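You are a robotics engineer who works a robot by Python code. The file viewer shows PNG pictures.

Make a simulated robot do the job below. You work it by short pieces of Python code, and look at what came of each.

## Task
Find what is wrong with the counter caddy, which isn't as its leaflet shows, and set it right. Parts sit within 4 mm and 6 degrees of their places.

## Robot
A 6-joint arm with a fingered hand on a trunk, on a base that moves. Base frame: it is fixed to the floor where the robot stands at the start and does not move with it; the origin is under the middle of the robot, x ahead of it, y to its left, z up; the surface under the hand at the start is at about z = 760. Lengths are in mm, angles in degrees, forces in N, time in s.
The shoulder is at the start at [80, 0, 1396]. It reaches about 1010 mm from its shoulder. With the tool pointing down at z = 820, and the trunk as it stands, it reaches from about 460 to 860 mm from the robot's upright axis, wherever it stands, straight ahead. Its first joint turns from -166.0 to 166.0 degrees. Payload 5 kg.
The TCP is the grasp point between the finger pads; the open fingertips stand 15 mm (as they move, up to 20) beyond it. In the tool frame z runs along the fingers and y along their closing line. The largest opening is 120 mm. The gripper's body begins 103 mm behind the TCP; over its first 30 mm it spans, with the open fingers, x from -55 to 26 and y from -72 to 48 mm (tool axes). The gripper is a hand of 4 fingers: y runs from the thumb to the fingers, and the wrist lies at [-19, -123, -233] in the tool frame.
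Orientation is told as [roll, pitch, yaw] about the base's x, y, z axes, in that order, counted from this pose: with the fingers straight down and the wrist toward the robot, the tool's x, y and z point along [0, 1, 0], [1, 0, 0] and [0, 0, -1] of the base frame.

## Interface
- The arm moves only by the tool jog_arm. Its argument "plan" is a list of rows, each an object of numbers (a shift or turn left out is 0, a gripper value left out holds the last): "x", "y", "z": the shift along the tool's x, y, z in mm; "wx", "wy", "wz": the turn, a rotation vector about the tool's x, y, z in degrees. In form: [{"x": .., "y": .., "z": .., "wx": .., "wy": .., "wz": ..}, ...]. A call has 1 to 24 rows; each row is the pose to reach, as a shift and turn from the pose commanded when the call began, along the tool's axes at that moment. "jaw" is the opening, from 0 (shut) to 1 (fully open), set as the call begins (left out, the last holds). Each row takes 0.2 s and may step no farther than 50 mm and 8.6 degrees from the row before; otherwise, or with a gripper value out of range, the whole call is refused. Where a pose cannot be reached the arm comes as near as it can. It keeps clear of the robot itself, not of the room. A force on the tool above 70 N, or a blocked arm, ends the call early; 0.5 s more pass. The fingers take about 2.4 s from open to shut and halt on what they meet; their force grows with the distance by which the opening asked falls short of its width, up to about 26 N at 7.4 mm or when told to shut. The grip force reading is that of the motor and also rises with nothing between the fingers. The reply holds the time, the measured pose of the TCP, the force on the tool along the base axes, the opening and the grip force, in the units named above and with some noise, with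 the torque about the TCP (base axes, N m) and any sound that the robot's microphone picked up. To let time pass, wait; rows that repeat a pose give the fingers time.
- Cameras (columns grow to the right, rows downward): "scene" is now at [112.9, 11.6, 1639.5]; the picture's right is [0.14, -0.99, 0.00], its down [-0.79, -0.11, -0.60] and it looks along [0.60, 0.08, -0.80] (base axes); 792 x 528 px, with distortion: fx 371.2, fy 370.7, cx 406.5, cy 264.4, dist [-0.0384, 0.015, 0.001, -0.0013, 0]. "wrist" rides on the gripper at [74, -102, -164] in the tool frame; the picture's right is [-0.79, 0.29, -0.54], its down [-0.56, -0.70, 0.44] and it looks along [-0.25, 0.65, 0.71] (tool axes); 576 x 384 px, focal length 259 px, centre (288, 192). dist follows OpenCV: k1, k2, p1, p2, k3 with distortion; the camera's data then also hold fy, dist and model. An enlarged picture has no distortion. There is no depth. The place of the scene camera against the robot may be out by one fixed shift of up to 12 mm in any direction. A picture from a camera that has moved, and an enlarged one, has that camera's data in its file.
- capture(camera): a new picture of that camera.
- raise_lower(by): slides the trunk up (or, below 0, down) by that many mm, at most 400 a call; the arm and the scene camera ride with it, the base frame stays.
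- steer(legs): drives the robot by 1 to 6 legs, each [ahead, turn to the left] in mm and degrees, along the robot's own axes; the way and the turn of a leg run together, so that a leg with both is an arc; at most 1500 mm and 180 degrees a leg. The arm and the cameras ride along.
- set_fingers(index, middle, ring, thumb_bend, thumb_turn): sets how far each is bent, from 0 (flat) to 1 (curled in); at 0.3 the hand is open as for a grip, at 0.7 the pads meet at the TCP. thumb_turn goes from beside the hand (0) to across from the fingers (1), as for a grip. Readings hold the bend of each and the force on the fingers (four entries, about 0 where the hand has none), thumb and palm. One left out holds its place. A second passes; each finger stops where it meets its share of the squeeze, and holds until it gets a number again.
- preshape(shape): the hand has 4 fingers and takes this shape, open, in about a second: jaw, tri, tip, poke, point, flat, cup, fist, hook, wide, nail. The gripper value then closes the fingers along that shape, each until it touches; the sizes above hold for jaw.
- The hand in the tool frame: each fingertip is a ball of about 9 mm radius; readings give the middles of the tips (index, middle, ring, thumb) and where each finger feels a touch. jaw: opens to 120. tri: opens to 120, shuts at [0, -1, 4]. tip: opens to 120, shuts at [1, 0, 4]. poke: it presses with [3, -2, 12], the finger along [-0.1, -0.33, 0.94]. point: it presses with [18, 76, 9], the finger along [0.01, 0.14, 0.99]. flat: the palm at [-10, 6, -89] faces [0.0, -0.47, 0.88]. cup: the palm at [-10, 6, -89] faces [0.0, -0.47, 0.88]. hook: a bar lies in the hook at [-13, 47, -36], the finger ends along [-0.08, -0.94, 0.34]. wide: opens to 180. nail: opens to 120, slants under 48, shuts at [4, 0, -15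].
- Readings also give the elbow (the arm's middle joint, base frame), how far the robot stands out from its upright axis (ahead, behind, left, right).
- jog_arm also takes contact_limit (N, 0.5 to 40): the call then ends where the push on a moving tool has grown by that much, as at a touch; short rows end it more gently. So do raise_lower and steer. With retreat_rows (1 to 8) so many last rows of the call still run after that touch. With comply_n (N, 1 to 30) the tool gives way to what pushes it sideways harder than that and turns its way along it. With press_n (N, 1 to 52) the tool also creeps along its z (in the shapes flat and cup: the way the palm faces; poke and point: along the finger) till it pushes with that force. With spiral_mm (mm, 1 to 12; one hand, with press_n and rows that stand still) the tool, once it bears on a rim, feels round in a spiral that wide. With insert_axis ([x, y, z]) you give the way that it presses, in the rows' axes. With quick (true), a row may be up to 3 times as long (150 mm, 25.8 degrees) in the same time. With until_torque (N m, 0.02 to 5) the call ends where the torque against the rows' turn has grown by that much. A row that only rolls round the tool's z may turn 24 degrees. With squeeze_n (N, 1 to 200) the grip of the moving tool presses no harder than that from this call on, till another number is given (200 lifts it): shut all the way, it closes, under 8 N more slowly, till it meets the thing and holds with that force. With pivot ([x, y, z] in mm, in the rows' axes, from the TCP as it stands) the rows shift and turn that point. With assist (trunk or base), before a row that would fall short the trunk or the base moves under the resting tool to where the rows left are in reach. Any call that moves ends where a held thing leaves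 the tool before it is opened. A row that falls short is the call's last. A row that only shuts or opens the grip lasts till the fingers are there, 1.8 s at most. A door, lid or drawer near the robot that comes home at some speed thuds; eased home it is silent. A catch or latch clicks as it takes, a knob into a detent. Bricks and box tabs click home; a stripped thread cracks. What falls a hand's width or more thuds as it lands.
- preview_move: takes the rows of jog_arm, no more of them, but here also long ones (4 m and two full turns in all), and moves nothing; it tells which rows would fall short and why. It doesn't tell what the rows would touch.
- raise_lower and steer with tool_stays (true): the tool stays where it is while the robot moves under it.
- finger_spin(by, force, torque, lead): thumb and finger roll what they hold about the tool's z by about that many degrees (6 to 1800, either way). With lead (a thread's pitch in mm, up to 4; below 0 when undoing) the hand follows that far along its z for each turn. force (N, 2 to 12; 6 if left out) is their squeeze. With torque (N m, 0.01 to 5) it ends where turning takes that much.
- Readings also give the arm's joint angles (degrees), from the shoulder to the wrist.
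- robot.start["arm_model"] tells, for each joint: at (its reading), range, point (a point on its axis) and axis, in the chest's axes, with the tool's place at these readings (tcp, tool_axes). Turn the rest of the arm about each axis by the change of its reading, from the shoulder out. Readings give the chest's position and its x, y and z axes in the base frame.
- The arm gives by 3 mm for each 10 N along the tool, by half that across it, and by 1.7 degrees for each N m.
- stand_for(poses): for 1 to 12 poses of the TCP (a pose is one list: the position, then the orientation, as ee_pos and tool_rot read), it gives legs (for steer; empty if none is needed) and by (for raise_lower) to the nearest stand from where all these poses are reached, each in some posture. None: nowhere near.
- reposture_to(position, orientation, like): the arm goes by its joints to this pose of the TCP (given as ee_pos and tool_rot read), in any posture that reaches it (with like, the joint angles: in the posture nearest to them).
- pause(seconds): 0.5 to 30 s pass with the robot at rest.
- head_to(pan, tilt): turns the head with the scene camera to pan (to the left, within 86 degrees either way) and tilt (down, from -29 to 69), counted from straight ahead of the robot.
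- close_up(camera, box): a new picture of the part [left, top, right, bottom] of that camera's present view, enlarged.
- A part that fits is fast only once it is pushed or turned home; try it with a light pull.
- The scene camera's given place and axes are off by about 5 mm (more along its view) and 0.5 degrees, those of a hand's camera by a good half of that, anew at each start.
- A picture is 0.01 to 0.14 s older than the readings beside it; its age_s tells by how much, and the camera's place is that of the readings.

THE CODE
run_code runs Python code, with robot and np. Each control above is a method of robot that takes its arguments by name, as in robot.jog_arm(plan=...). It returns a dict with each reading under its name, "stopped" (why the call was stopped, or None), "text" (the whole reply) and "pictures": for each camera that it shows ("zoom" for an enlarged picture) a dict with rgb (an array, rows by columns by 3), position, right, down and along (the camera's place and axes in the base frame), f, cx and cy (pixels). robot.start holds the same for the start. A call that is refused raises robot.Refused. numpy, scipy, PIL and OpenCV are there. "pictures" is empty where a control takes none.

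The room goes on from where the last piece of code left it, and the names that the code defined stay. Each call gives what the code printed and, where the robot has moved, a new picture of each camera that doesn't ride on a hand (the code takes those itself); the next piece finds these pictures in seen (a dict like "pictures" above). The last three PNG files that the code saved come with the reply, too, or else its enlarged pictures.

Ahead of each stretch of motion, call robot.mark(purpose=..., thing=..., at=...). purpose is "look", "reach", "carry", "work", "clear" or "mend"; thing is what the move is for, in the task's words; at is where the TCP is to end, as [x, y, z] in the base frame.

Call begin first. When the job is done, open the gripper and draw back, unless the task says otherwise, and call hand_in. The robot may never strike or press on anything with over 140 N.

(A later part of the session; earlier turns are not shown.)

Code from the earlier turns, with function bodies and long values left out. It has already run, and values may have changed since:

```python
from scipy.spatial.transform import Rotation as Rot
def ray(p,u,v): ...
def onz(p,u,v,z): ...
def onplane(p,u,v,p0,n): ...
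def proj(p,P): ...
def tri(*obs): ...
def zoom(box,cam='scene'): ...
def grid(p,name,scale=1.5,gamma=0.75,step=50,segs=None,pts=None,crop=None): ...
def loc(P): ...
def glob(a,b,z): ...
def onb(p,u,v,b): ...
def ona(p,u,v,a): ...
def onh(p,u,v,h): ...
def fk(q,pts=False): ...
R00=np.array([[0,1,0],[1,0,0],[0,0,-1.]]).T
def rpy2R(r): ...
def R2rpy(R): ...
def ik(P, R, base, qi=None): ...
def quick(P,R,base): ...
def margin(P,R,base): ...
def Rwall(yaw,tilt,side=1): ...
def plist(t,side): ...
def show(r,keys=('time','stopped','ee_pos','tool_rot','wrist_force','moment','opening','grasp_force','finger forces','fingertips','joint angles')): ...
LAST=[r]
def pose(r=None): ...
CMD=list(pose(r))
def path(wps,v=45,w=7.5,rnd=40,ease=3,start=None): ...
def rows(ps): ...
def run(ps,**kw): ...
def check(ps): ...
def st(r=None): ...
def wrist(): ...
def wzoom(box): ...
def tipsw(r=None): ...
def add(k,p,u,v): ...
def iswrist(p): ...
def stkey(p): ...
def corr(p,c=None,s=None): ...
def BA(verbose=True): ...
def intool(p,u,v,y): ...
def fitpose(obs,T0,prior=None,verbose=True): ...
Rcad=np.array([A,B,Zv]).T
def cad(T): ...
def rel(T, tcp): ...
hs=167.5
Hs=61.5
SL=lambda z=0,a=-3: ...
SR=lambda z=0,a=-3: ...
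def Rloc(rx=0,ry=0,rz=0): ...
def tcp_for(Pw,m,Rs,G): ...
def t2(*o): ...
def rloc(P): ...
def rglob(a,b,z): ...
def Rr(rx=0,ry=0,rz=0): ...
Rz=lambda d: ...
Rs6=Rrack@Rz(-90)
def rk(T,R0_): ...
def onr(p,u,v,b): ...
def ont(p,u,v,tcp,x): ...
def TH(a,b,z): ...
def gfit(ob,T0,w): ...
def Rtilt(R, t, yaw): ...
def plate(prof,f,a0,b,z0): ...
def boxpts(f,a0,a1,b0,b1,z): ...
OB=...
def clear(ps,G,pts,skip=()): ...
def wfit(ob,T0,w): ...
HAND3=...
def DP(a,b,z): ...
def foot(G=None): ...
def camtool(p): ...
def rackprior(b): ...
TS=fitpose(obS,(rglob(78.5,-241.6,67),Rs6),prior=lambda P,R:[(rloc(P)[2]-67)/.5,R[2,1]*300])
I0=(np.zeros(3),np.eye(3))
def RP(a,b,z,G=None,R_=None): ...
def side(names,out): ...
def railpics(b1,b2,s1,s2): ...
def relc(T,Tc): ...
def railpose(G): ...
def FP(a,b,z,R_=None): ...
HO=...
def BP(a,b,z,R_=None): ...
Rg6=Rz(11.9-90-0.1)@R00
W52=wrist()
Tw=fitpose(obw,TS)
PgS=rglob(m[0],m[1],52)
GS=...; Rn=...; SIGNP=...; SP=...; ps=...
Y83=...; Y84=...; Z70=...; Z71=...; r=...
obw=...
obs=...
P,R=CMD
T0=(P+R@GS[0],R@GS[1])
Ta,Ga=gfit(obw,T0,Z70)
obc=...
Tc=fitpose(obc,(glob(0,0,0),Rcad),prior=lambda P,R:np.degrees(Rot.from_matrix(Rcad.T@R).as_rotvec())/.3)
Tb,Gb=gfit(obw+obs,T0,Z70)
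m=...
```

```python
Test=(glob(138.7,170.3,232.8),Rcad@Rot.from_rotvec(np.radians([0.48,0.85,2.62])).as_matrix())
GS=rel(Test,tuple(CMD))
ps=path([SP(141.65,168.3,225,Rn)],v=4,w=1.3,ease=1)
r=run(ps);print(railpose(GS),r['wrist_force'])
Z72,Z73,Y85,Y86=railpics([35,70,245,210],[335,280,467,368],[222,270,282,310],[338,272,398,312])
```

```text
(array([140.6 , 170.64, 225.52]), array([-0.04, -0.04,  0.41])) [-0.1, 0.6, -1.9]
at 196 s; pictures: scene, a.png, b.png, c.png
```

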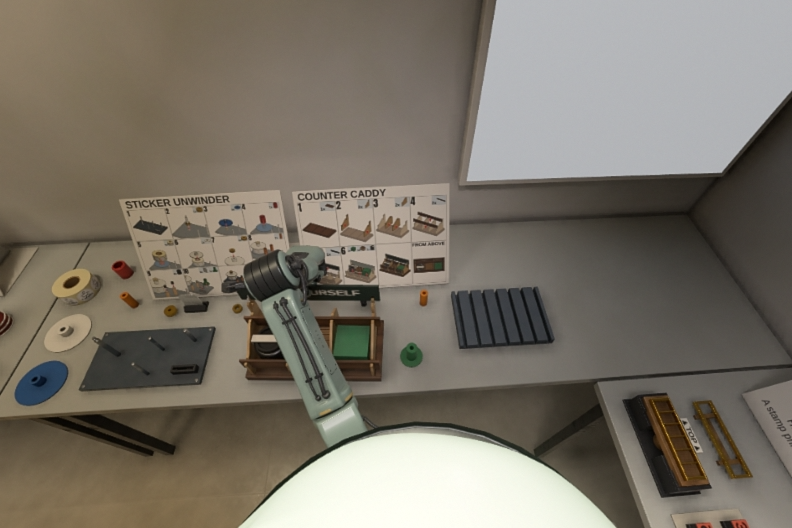

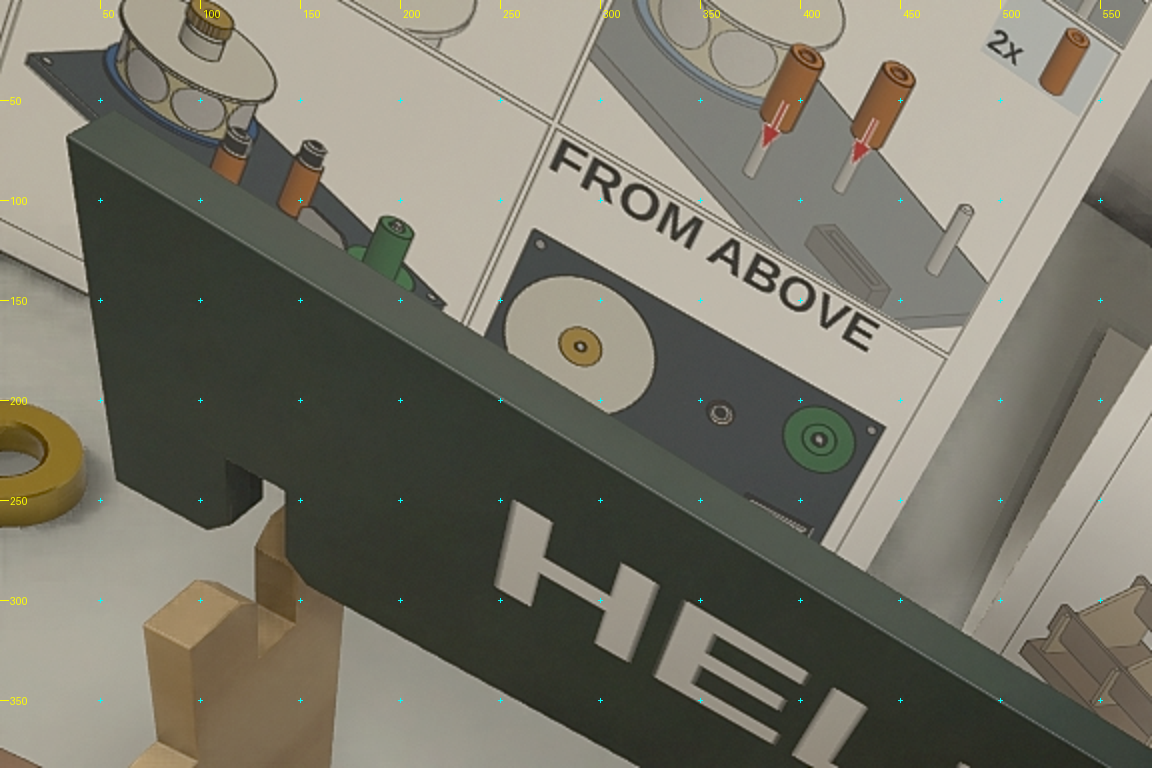

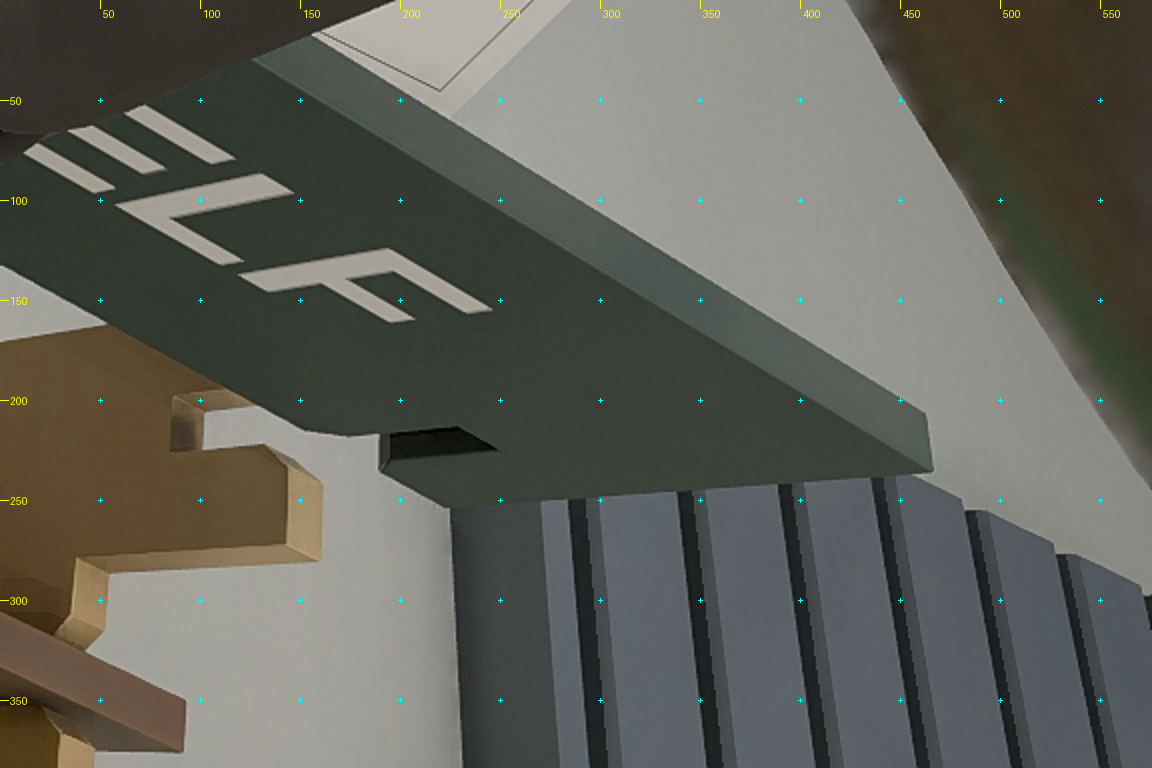

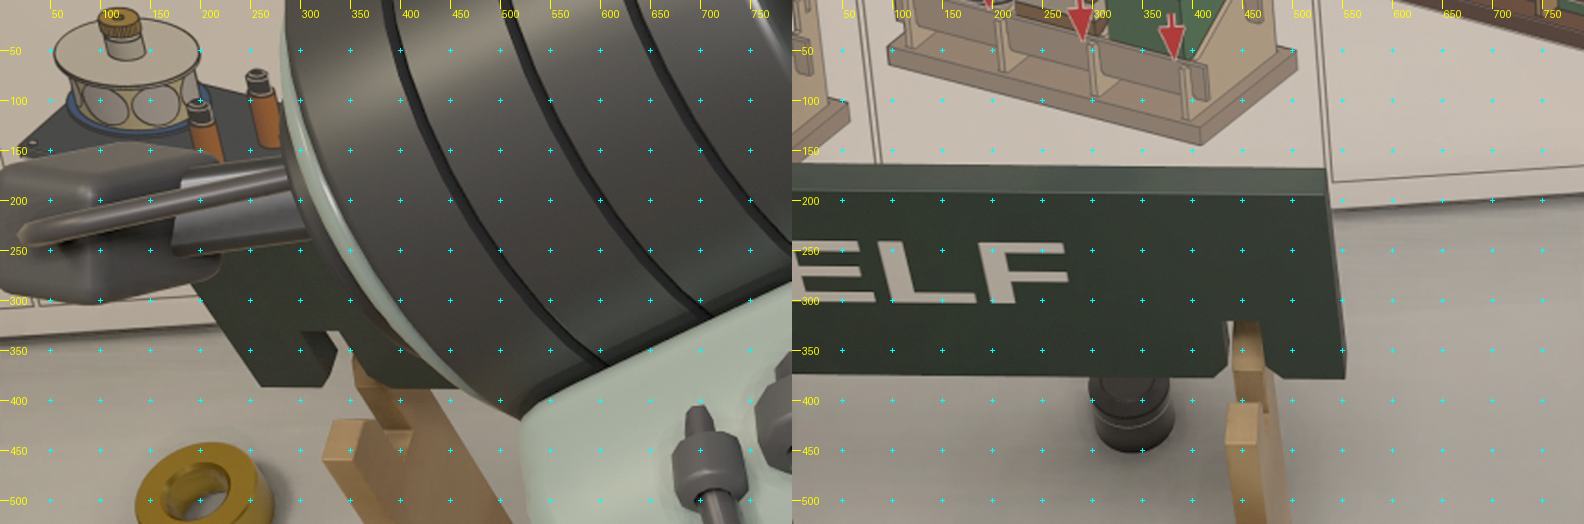

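```python
obw=[(Z72,33.5,69,SL(0,-3)),(Z72,58,240,SL(Hs,-3)),(Z72,112.5,229.5,(-3,hs-14,-42)),(Z72,143,246,(-3,hs-21,-42)),(Z72,103.5,265,(-3,hs-11,-Hs)),
(Z73,467,235.5,SR(0,-3)),(Z73,463,206.5,SR(0,3)),(Z73,222.5,254,SR(Hs,-3)),(Z73,250,225.5,(-3,-hs+14,-42)),(Z73,229.5,213,(-3,-hs+21,-42))]
obs=[(Y85,261,386,SL(Hs,-3)),(Y85,340,332,(-3,hs-21,-42)),(Y86,535,195,SR(0,-3)),(Y86,533,169,SR(0,3)),(Y86,553,379,SR(Hs,-3)),(Y86,468,321,(-3,-hs+14,-42))]
P,R=CMD;T0=(P+R@GS[0],R@GS[1])
Ta,Ga=gfit(obw,T0,Z72);print('wrist sign',cad(Ta))
obc=[(Z72,72,313,(126.04,320.7,160.6)),(Z72,95.5,324,(126.04,314.7,160.6)),(Z72,129.5,328.5,(137.5,314.8,140.6)),(Z72,148,313,(144.5,314.8,140.6)),(Z72,98,381,(126.04,315.0,124.5)),
(Z73,86,198,(145.8,22,140.6)),(Z73,85,226,(138.8,22,140.6)),(Z73,143,271.5,(127.4,22,160.6)),(Z73,160.5,281,(127.4,16,160.6)),(Z73,38,278.5,(127.4,22,124.5)),(Z73,54.5,286.5,(127.4,16,124.5))]
Tc=fitpose(obc,(glob(0,0,0),Rcad),prior=lambda P,R:np.degrees(Rot.from_matrix(Rcad.T@R).as_rotvec())/.3)
print('caddy in wrist',cad(Tc),'rel',relc(Ta,Tc))
Tb,Gb=gfit(obw+obs,T0,Z72);print('both',cad(Tb))
for (p,u,v,m) in obs:
    X=Tb[0]+Tb[1]@np.array(m);print(onh(corr(p),u,v,loc(X)[2])-loc(X))
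```

```text
res [0.13 0.17 0.08 0.16 0.14 0.2  0.14 0.16 0.04 0.16]
in hand [ -0.18  -1.48 -14.28] [ 0.83  0.18 -1.91]
wrist sign (array([142.47, 167.76, 224.85]), array([-0.14, -0.26, -0.34]))
res [0.37 0.2  0.15 0.32 0.4  0.4  0.01 0.22 0.36 0.61 0.47]
caddy in wrist (array([-0.24,  1.14, -0.21]), array([-0.11, -0.01, -0.23])) rel (array([142.09, 166.75, 225.36]), array([-0.03, -0.25, -0.11]))
res [0.04 0.23 0.05 0.22 0.13 0.11 0.24 0.2  0.08 0.14 0.33 0.47 0.67 0.34
 0.52 0.76]
in hand [  0.26  -1.35 -14.07] [ 0.86  0.01 -1.83]
both (array([142.61, 168.19, 224.64]), array([-0.31, -0.23, -0.42]))
[-0.35  0.08  0.  ]
[-0.46 -0.39  0.  ]
[ 0.68 -0.33  0.  ]
[0.08 0.34 0.  ]
[0.61 0.05 0.  ]
[ 0.83  0.32 -0.  ]
at 196 s; pictures: none, as the robot has not moved
```

```python
Test=(glob(142.4,167.75,225),Rcad@Rot.from_rotvec(np.radians([-0.17,-0.24,-0.2])).as_matrix())
GS=rel(Test,tuple(CMD))
ps=path([SP(141.65,168.3,221,Rn),SP(141.65,168.3,180.5,Rn)],v=5,w=0.6,rnd=2,ease=1)
r=run(ps,contact_limit=5)
print(railpose(GS),r['wrist_force'],r['moment'])
Z74=wzoom([35,70,245,210]); grid(Z74,'a.png',2,gamma=0.7)
Z75=wzoom([335,280,467,368]); grid(Z75,'b.png',2,gamma=0.7)
Y87=zoom([225,280,405,400]); grid(Y87,'c.png',1.5,gamma=0.7)
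```

```text
(array([139.52, 169.09, 182.73]), array([-0.11, -0.18,  0.37])) [-0.8, 0.4, 1.4] [-0.03, -0.02, 0.0]
at 199 s; pictures: scene, a.png, b.png, c.png
```

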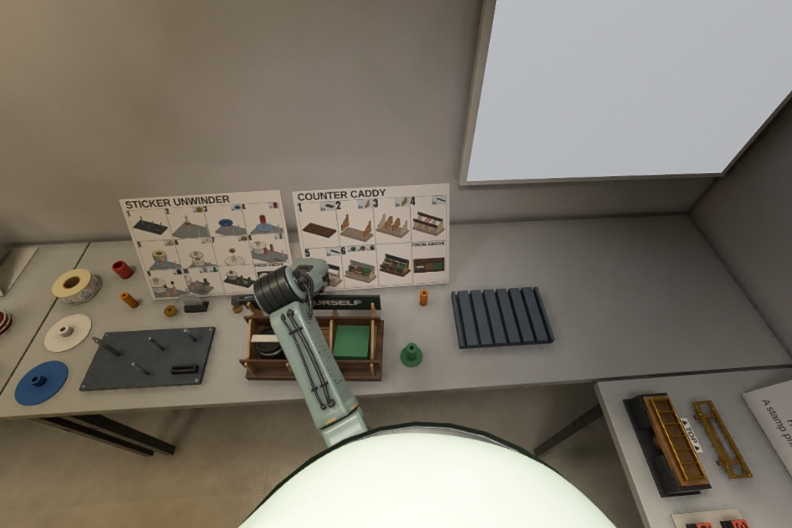

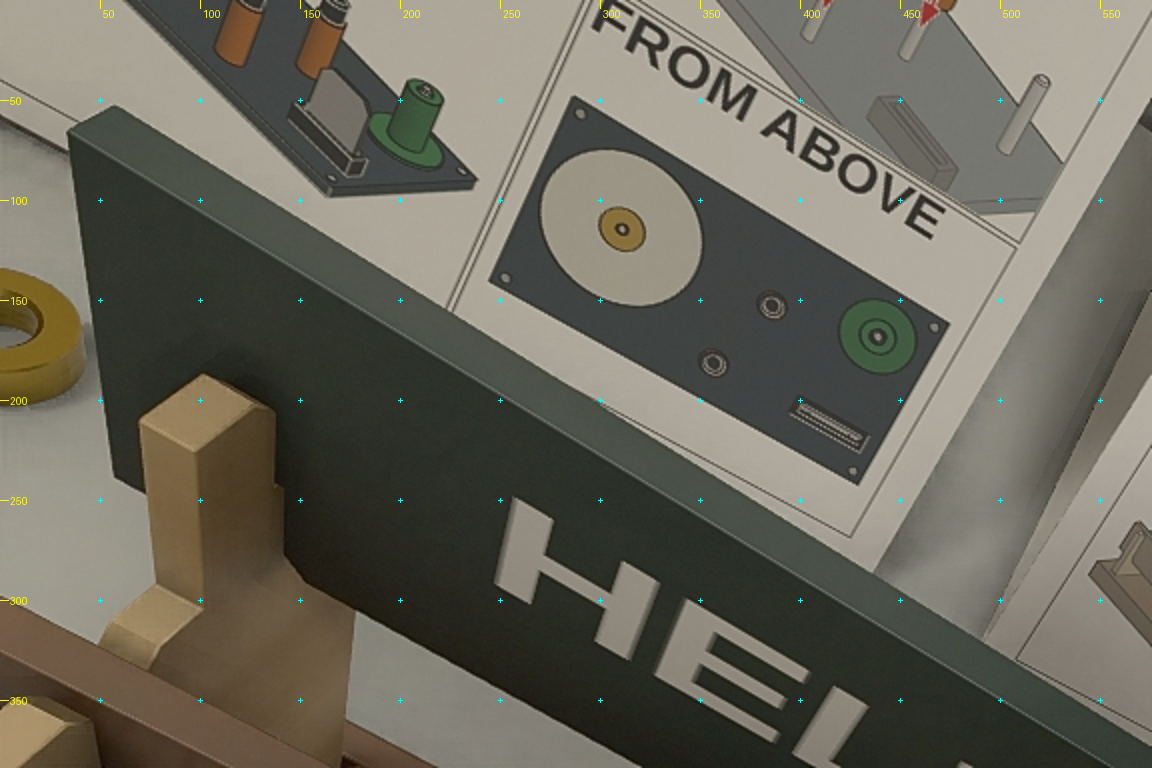

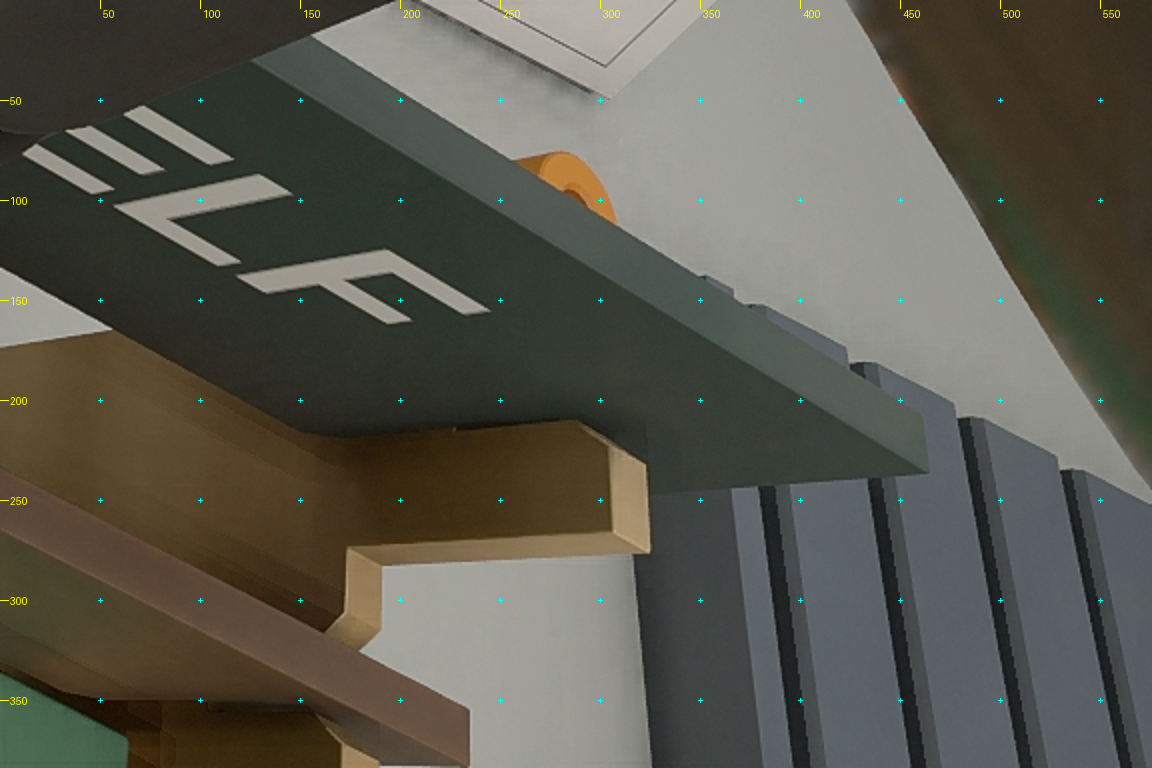

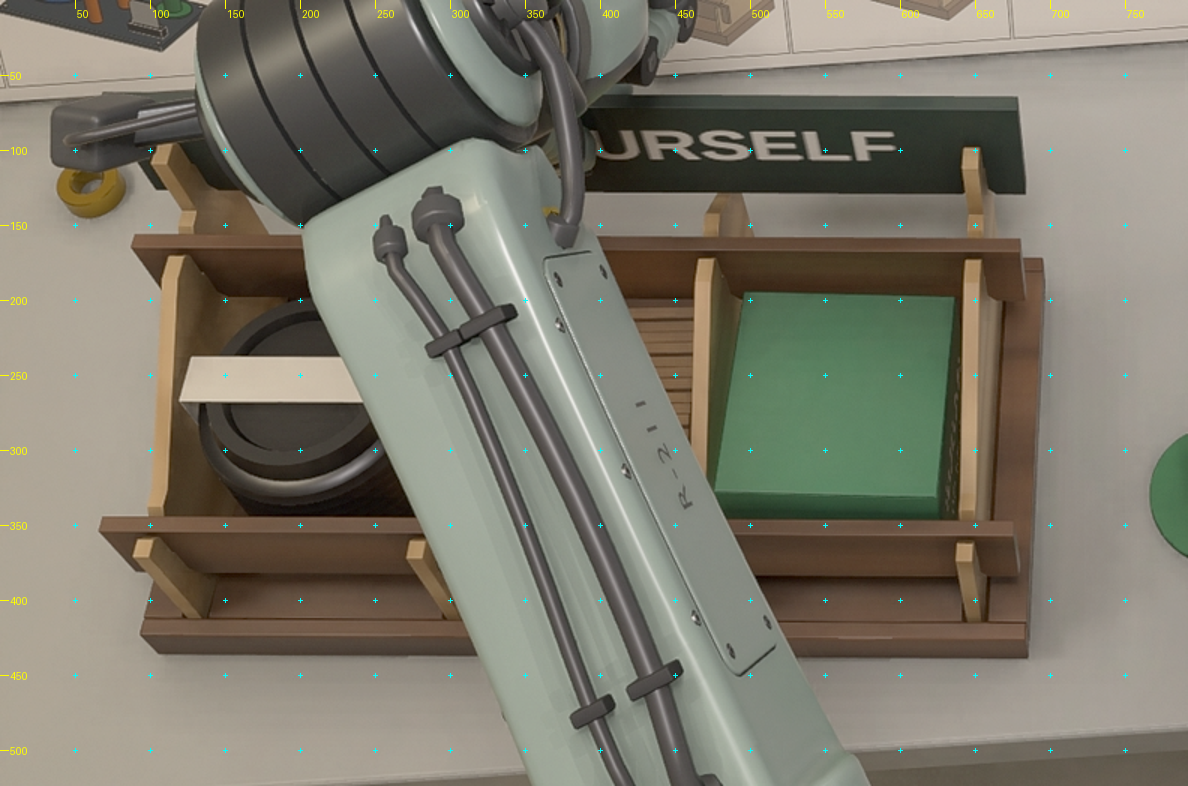

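```python
Rend=Rz(30)@R00;Pend=glob(-10,-130,270)
robot.mark(purpose='clear',thing='sign',at=list(Pend))
r=run([tuple(CMD)],jaw=0.12);print(r['opening'],r['grasp_force'],r['wrist_force'])
CMD[:]=pose();P,R=pose()
OB['sign']=np.array([glob(141.6,168.4,182)+Rcad@p for p in SIGNP])
ps=path([(P+[0,0,62],R),(glob(70,60,262),Rz(8)@R),(Pend,Rend)],v=[25,45,45],rnd=[18,70],ease=2);check(ps);clear(ps[3:],I0,HO) if False else None
r=run(ps,jaw=1.0);print(loc(pose()[0]),r['wrist_force'],r['opening'],r['stopped'])
W54=wrist(); grid(W54,'a.png',2,gamma=0.7)
Y88=zoom([228,280,396,392]); grid(Y88,'b.png',1.6,gamma=0.75)
Y89=zoom([288,180,456,295]); grid(Y89,'c.png',1.6,gamma=0.9,step=0)
```

```text
15.8 0.0 [0.4, 0.2, 0.1]
12 rows, min margin 4.6
[  -9.15 -130.44  267.4 ] [1.1, 0.2, 0.9] 114.3 None
at 203 s; pictures: scene, a.png, b.png, c.png
```

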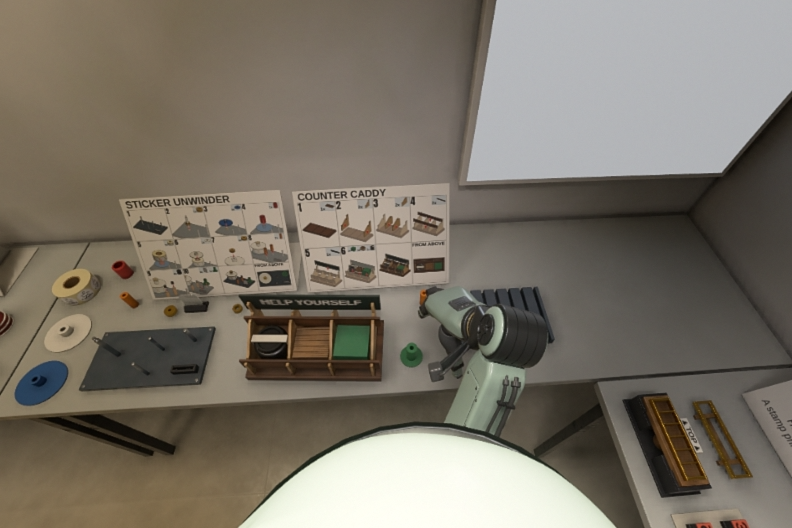

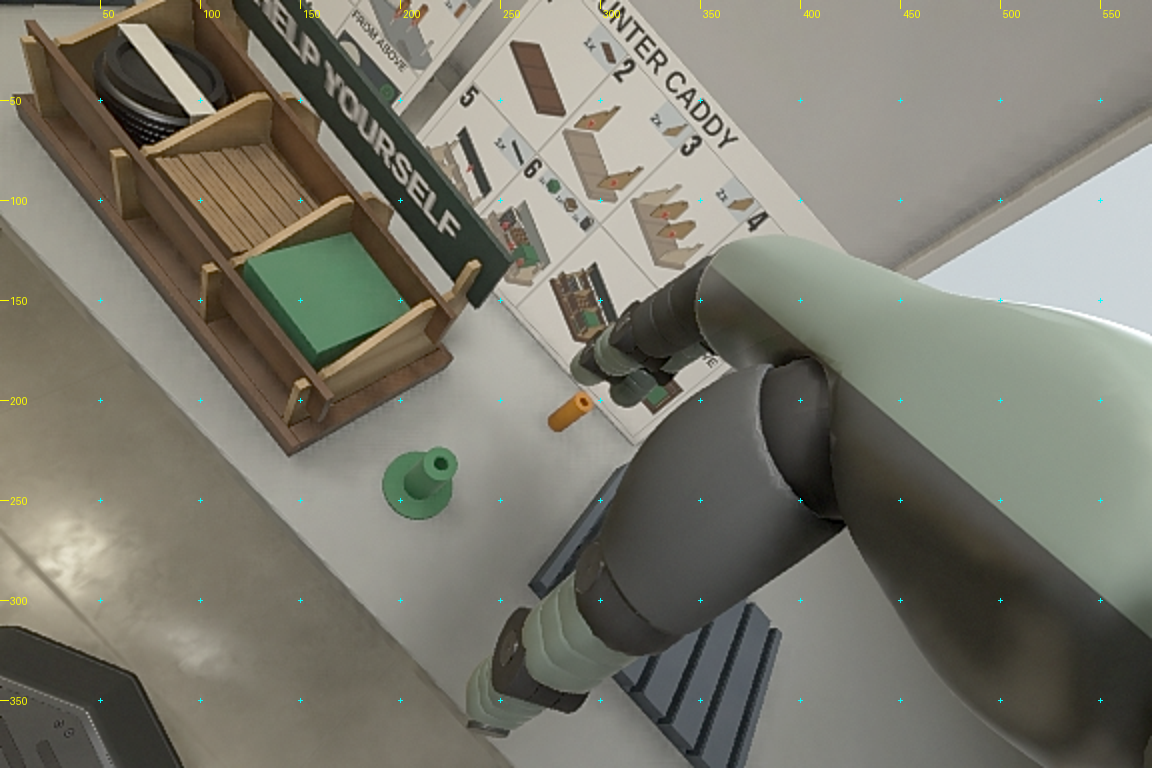

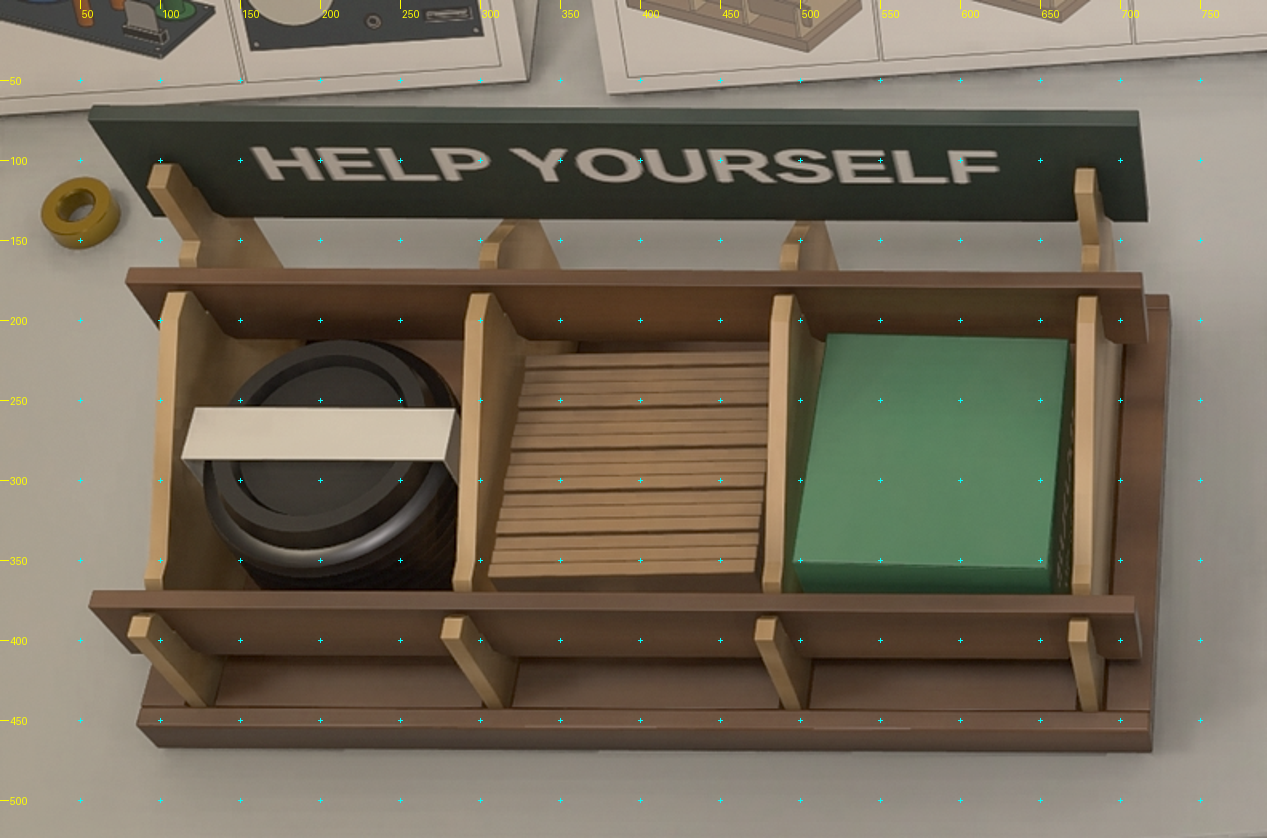

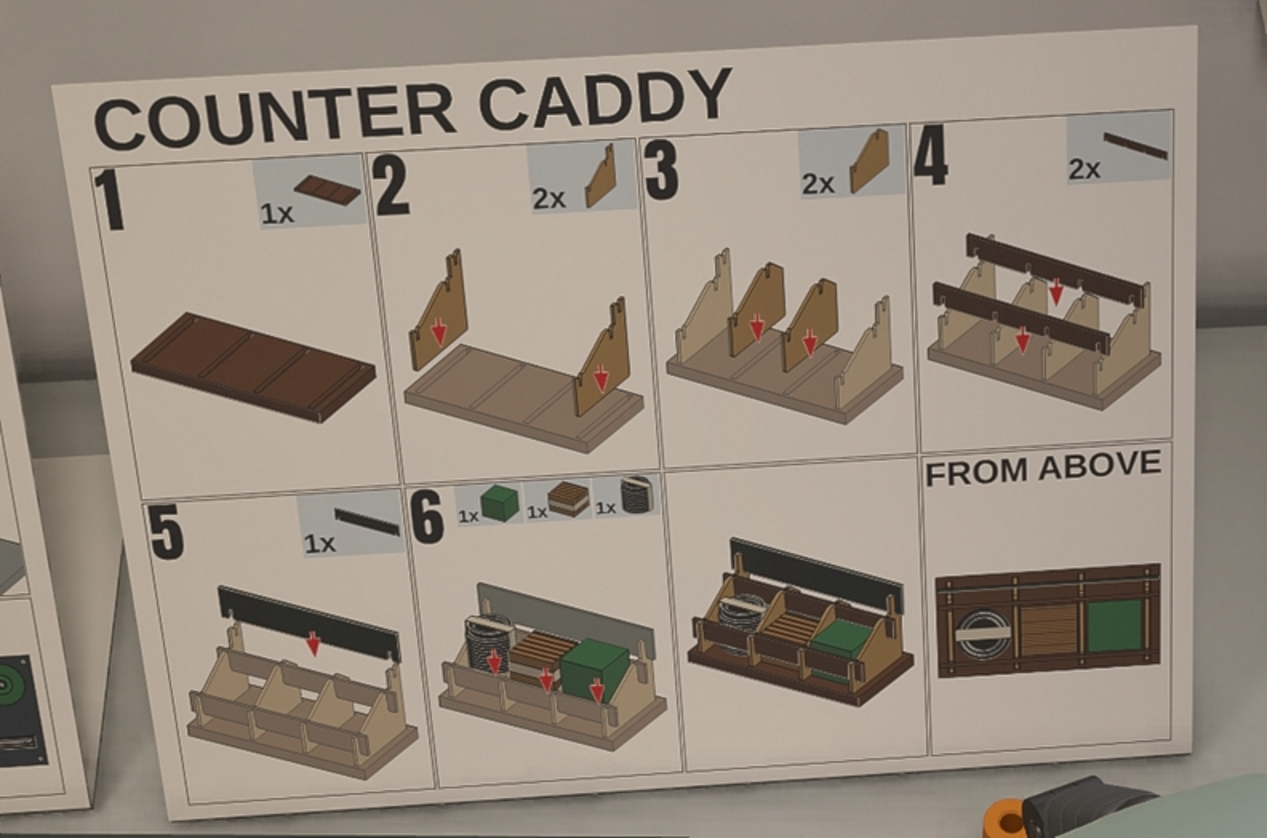

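```python
Z76=wzoom([110,105,290,235]); grid(Z76,'a.png',2,gamma=0.7)
Z77=wzoom([0,0,195,150]); grid(Z77,'b.png',2,gamma=0.7)
c=corr(Y88);f=lambda u,v,z:onh(c,u/1.6,v/1.6,z)
print('sign',f(88,120,182),f(1139,126,182))
print('brail',f(125,282,125),f(1142,288,125))
print('frail',f(89,606,85),f(1135,613,85))
for nm,a,b in [('lwall',(128,637),(149,637)),('div3',(441,638),(461,638)),('div2',(754,640),(775,640)),('rwall',(1068,642),(1089,642))]: print(nm,(f(*a,84.8)+f(*b,84.8))/2)
print('posts',(f(148,187,160.6)+f(167,187,160.6))/2,(f(1074,191,160.6)+f(1094,191,160.6))/2)
print('pack',f(527,354,85.3),f(489,576,85.3),f(755,571,85.3))
print('sugar',f(828,333,100),f(1068,340,100),f(793,561,100),f(1047,567,100))
print('base',f(139,708,23.5),f(1148,713,23.5))
```

```text
sign [137.98 335.41 182.  ] [139.14   0.53 182.  ]
brail [110.94 336.07 125.  ] [111.98   1.17 125.  ]
frail [ 15.8  335.57  85.  ] [16.47  0.72 85.  ]
lwall [  5.75 317.08  84.8 ]
div3 [  6.31 217.82  84.8 ]
div2 [  6.54 118.11  84.8 ]
rwall [ 6.77 18.21 84.8 ]
posts [126.18 317.37 160.6 ] [127.67  18.82 160.6 ]
pack [106.29 211.97  85.3 ] [ 26.92 209.58  85.3 ] [ 29.4  124.13  85.3 ]
sugar [107.54 107.71 100.  ] [105.7   26.97 100.  ] [ 26.67 109.26 100.  ] [ 25.39  28.35 100.  ]
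base [  5.14 337.81  23.5 ] [ 6.4  -0.87 23.5 ]
at 203 s; pictures: a.png, b.png
```

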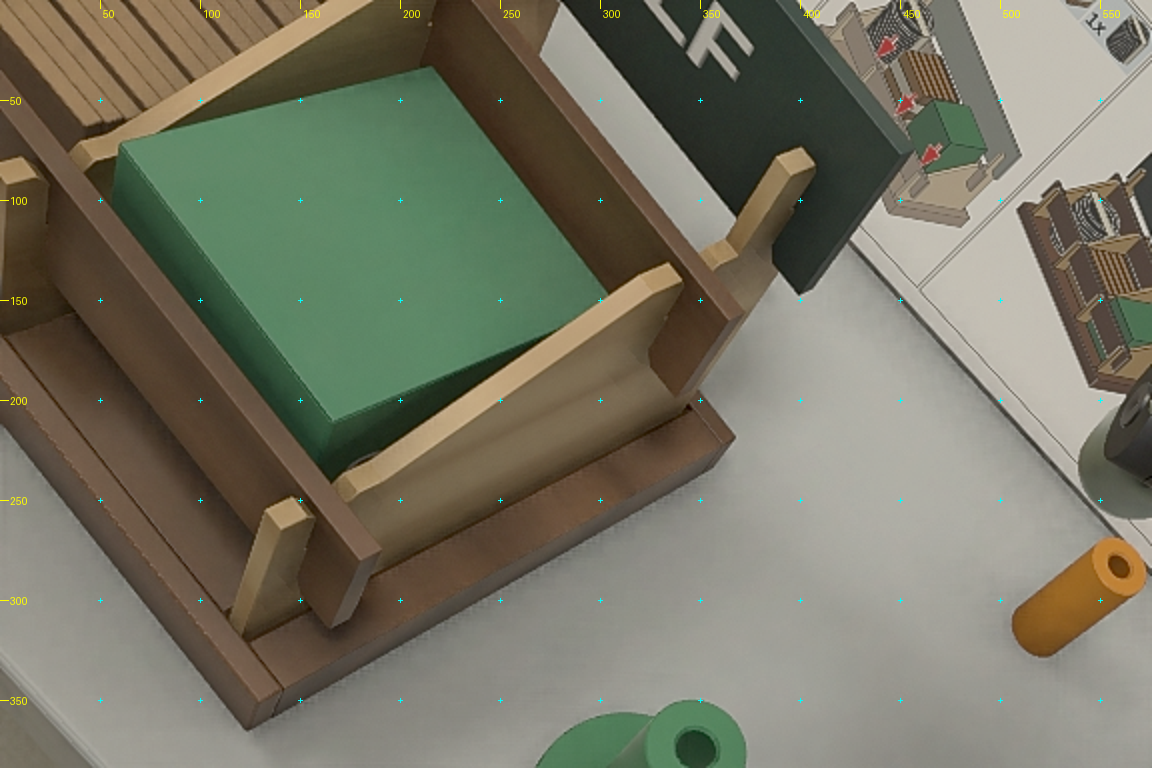

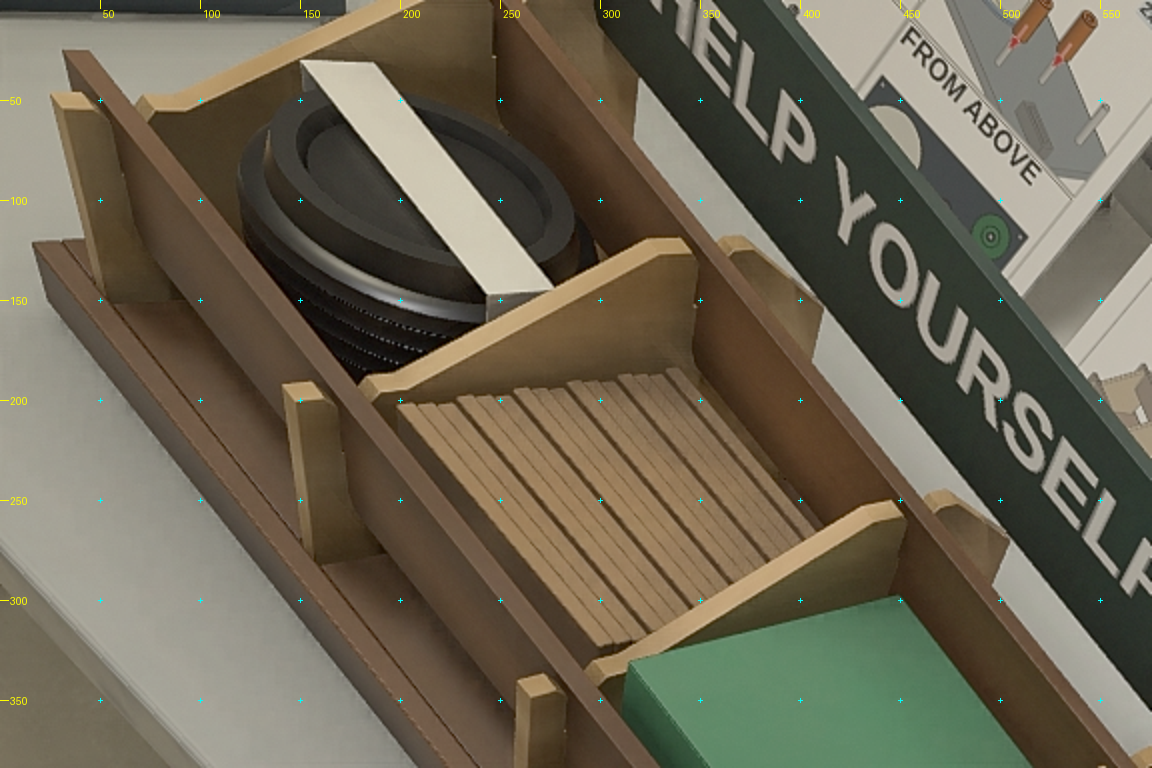

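```python
S=lambda u,v:(Y88,u/1.6,v/1.6)
for nm,a,b in [('frail R',(Z76,181,281.5),S(1135,613)),('frail L',(Z77,31,25),S(89,606)),('brail R',(Z76,363.5,161),S(1142,288)),('sign R',(Z76,449,80),S(1139,126)),('rpost',(Z76,397,89),S(1094,191)),('rwall front',(Z76,140.5,266.5),S(1089,642)),('div2 front',(Z77,264,350),S(775,640)),('div3 front',(Z77,145,201),S(461,638)),('lwall front',(Z77,29,54.5),S(149,637)),('base corner',(Z76,123.5,352),S(1148,731))]:
    print(nm,t2(a,b))
print(LAST[0]['text'])
```

```text
frail R (array([17.69,  0.95, 81.92]), [0.0, 0.0])
frail L (array([ 15.72, 335.45,  85.25]), [0.0, 0.0])
brail R (array([113.19,   1.5 , 122.44]), [0.2, 0.2])
sign R (array([141.7 ,   0.99, 177.73]), [0.1, 0.1])
rpost (array([129.87,  15.77, 157.26]), [0.2, 0.2])
rwall front (array([ 6.75, 14.91, 84.29]), [0.2, 0.2])
div2 front (array([  5.85, 114.6 ,  85.5 ]), [0.4, 0.4])
div3 front (array([  5.19, 214.04,  86.45]), [0.5, 0.5])
lwall front (array([  4.86, 312.9 ,  86.64]), [0.2, 0.2])
base corner (array([-3.57, -1.94, 31.14]), [1.0, 1.0])
time: 202.9
ee_pos: [611.1, -12.0, 1027.4]
tool_rot: [0.2, -0.1, 30.0]
wrist_force: [1.1, 0.2, 0.9]
moment: [-0.01, 0.03, -0.01]
opening: 114.3
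grasp_force: 0.1
shape: tri
bend: [0.31, 0.3, 0.95, 0.33, 0.97]
finger forces: [0.0, 0.0, 0.0, 0.0, 0.0, 0.0]
fingertips: [[10.8, 65.8, 5.2], [-10.7, 69.1, 4.4], [-32.7, -8.1, -65.5], [1.2, -70.2, 2.0]]
joint angles: [19.5, -2.0, 0.0, 140.8, 29.4, -110.1, -31.8]
elbow: [277.8, -6.0, 1032.5]
joints allow a turn about the tool's z of: [70.0, -10.0]
trunk travel left (down, up): [-718.0, 122.0]
robot x, y, heading: [174.7, 0.3, 0.2]
stands out: [529.0, 296.0, 338.0, 338.0]
chest position: [173.9, 0.5, 1439.4]
chest axes: [[1.0, 0.0016, 0.0], [-0.0016, 1.0, -0.0001], [0.0, 0.0001, 1.0]]
head pan, tilt: [8.0, 53.0]
at 203 s; pictures: none, as the robot has not moved
```

Request:
hand_in()

```text
Handed in.
```

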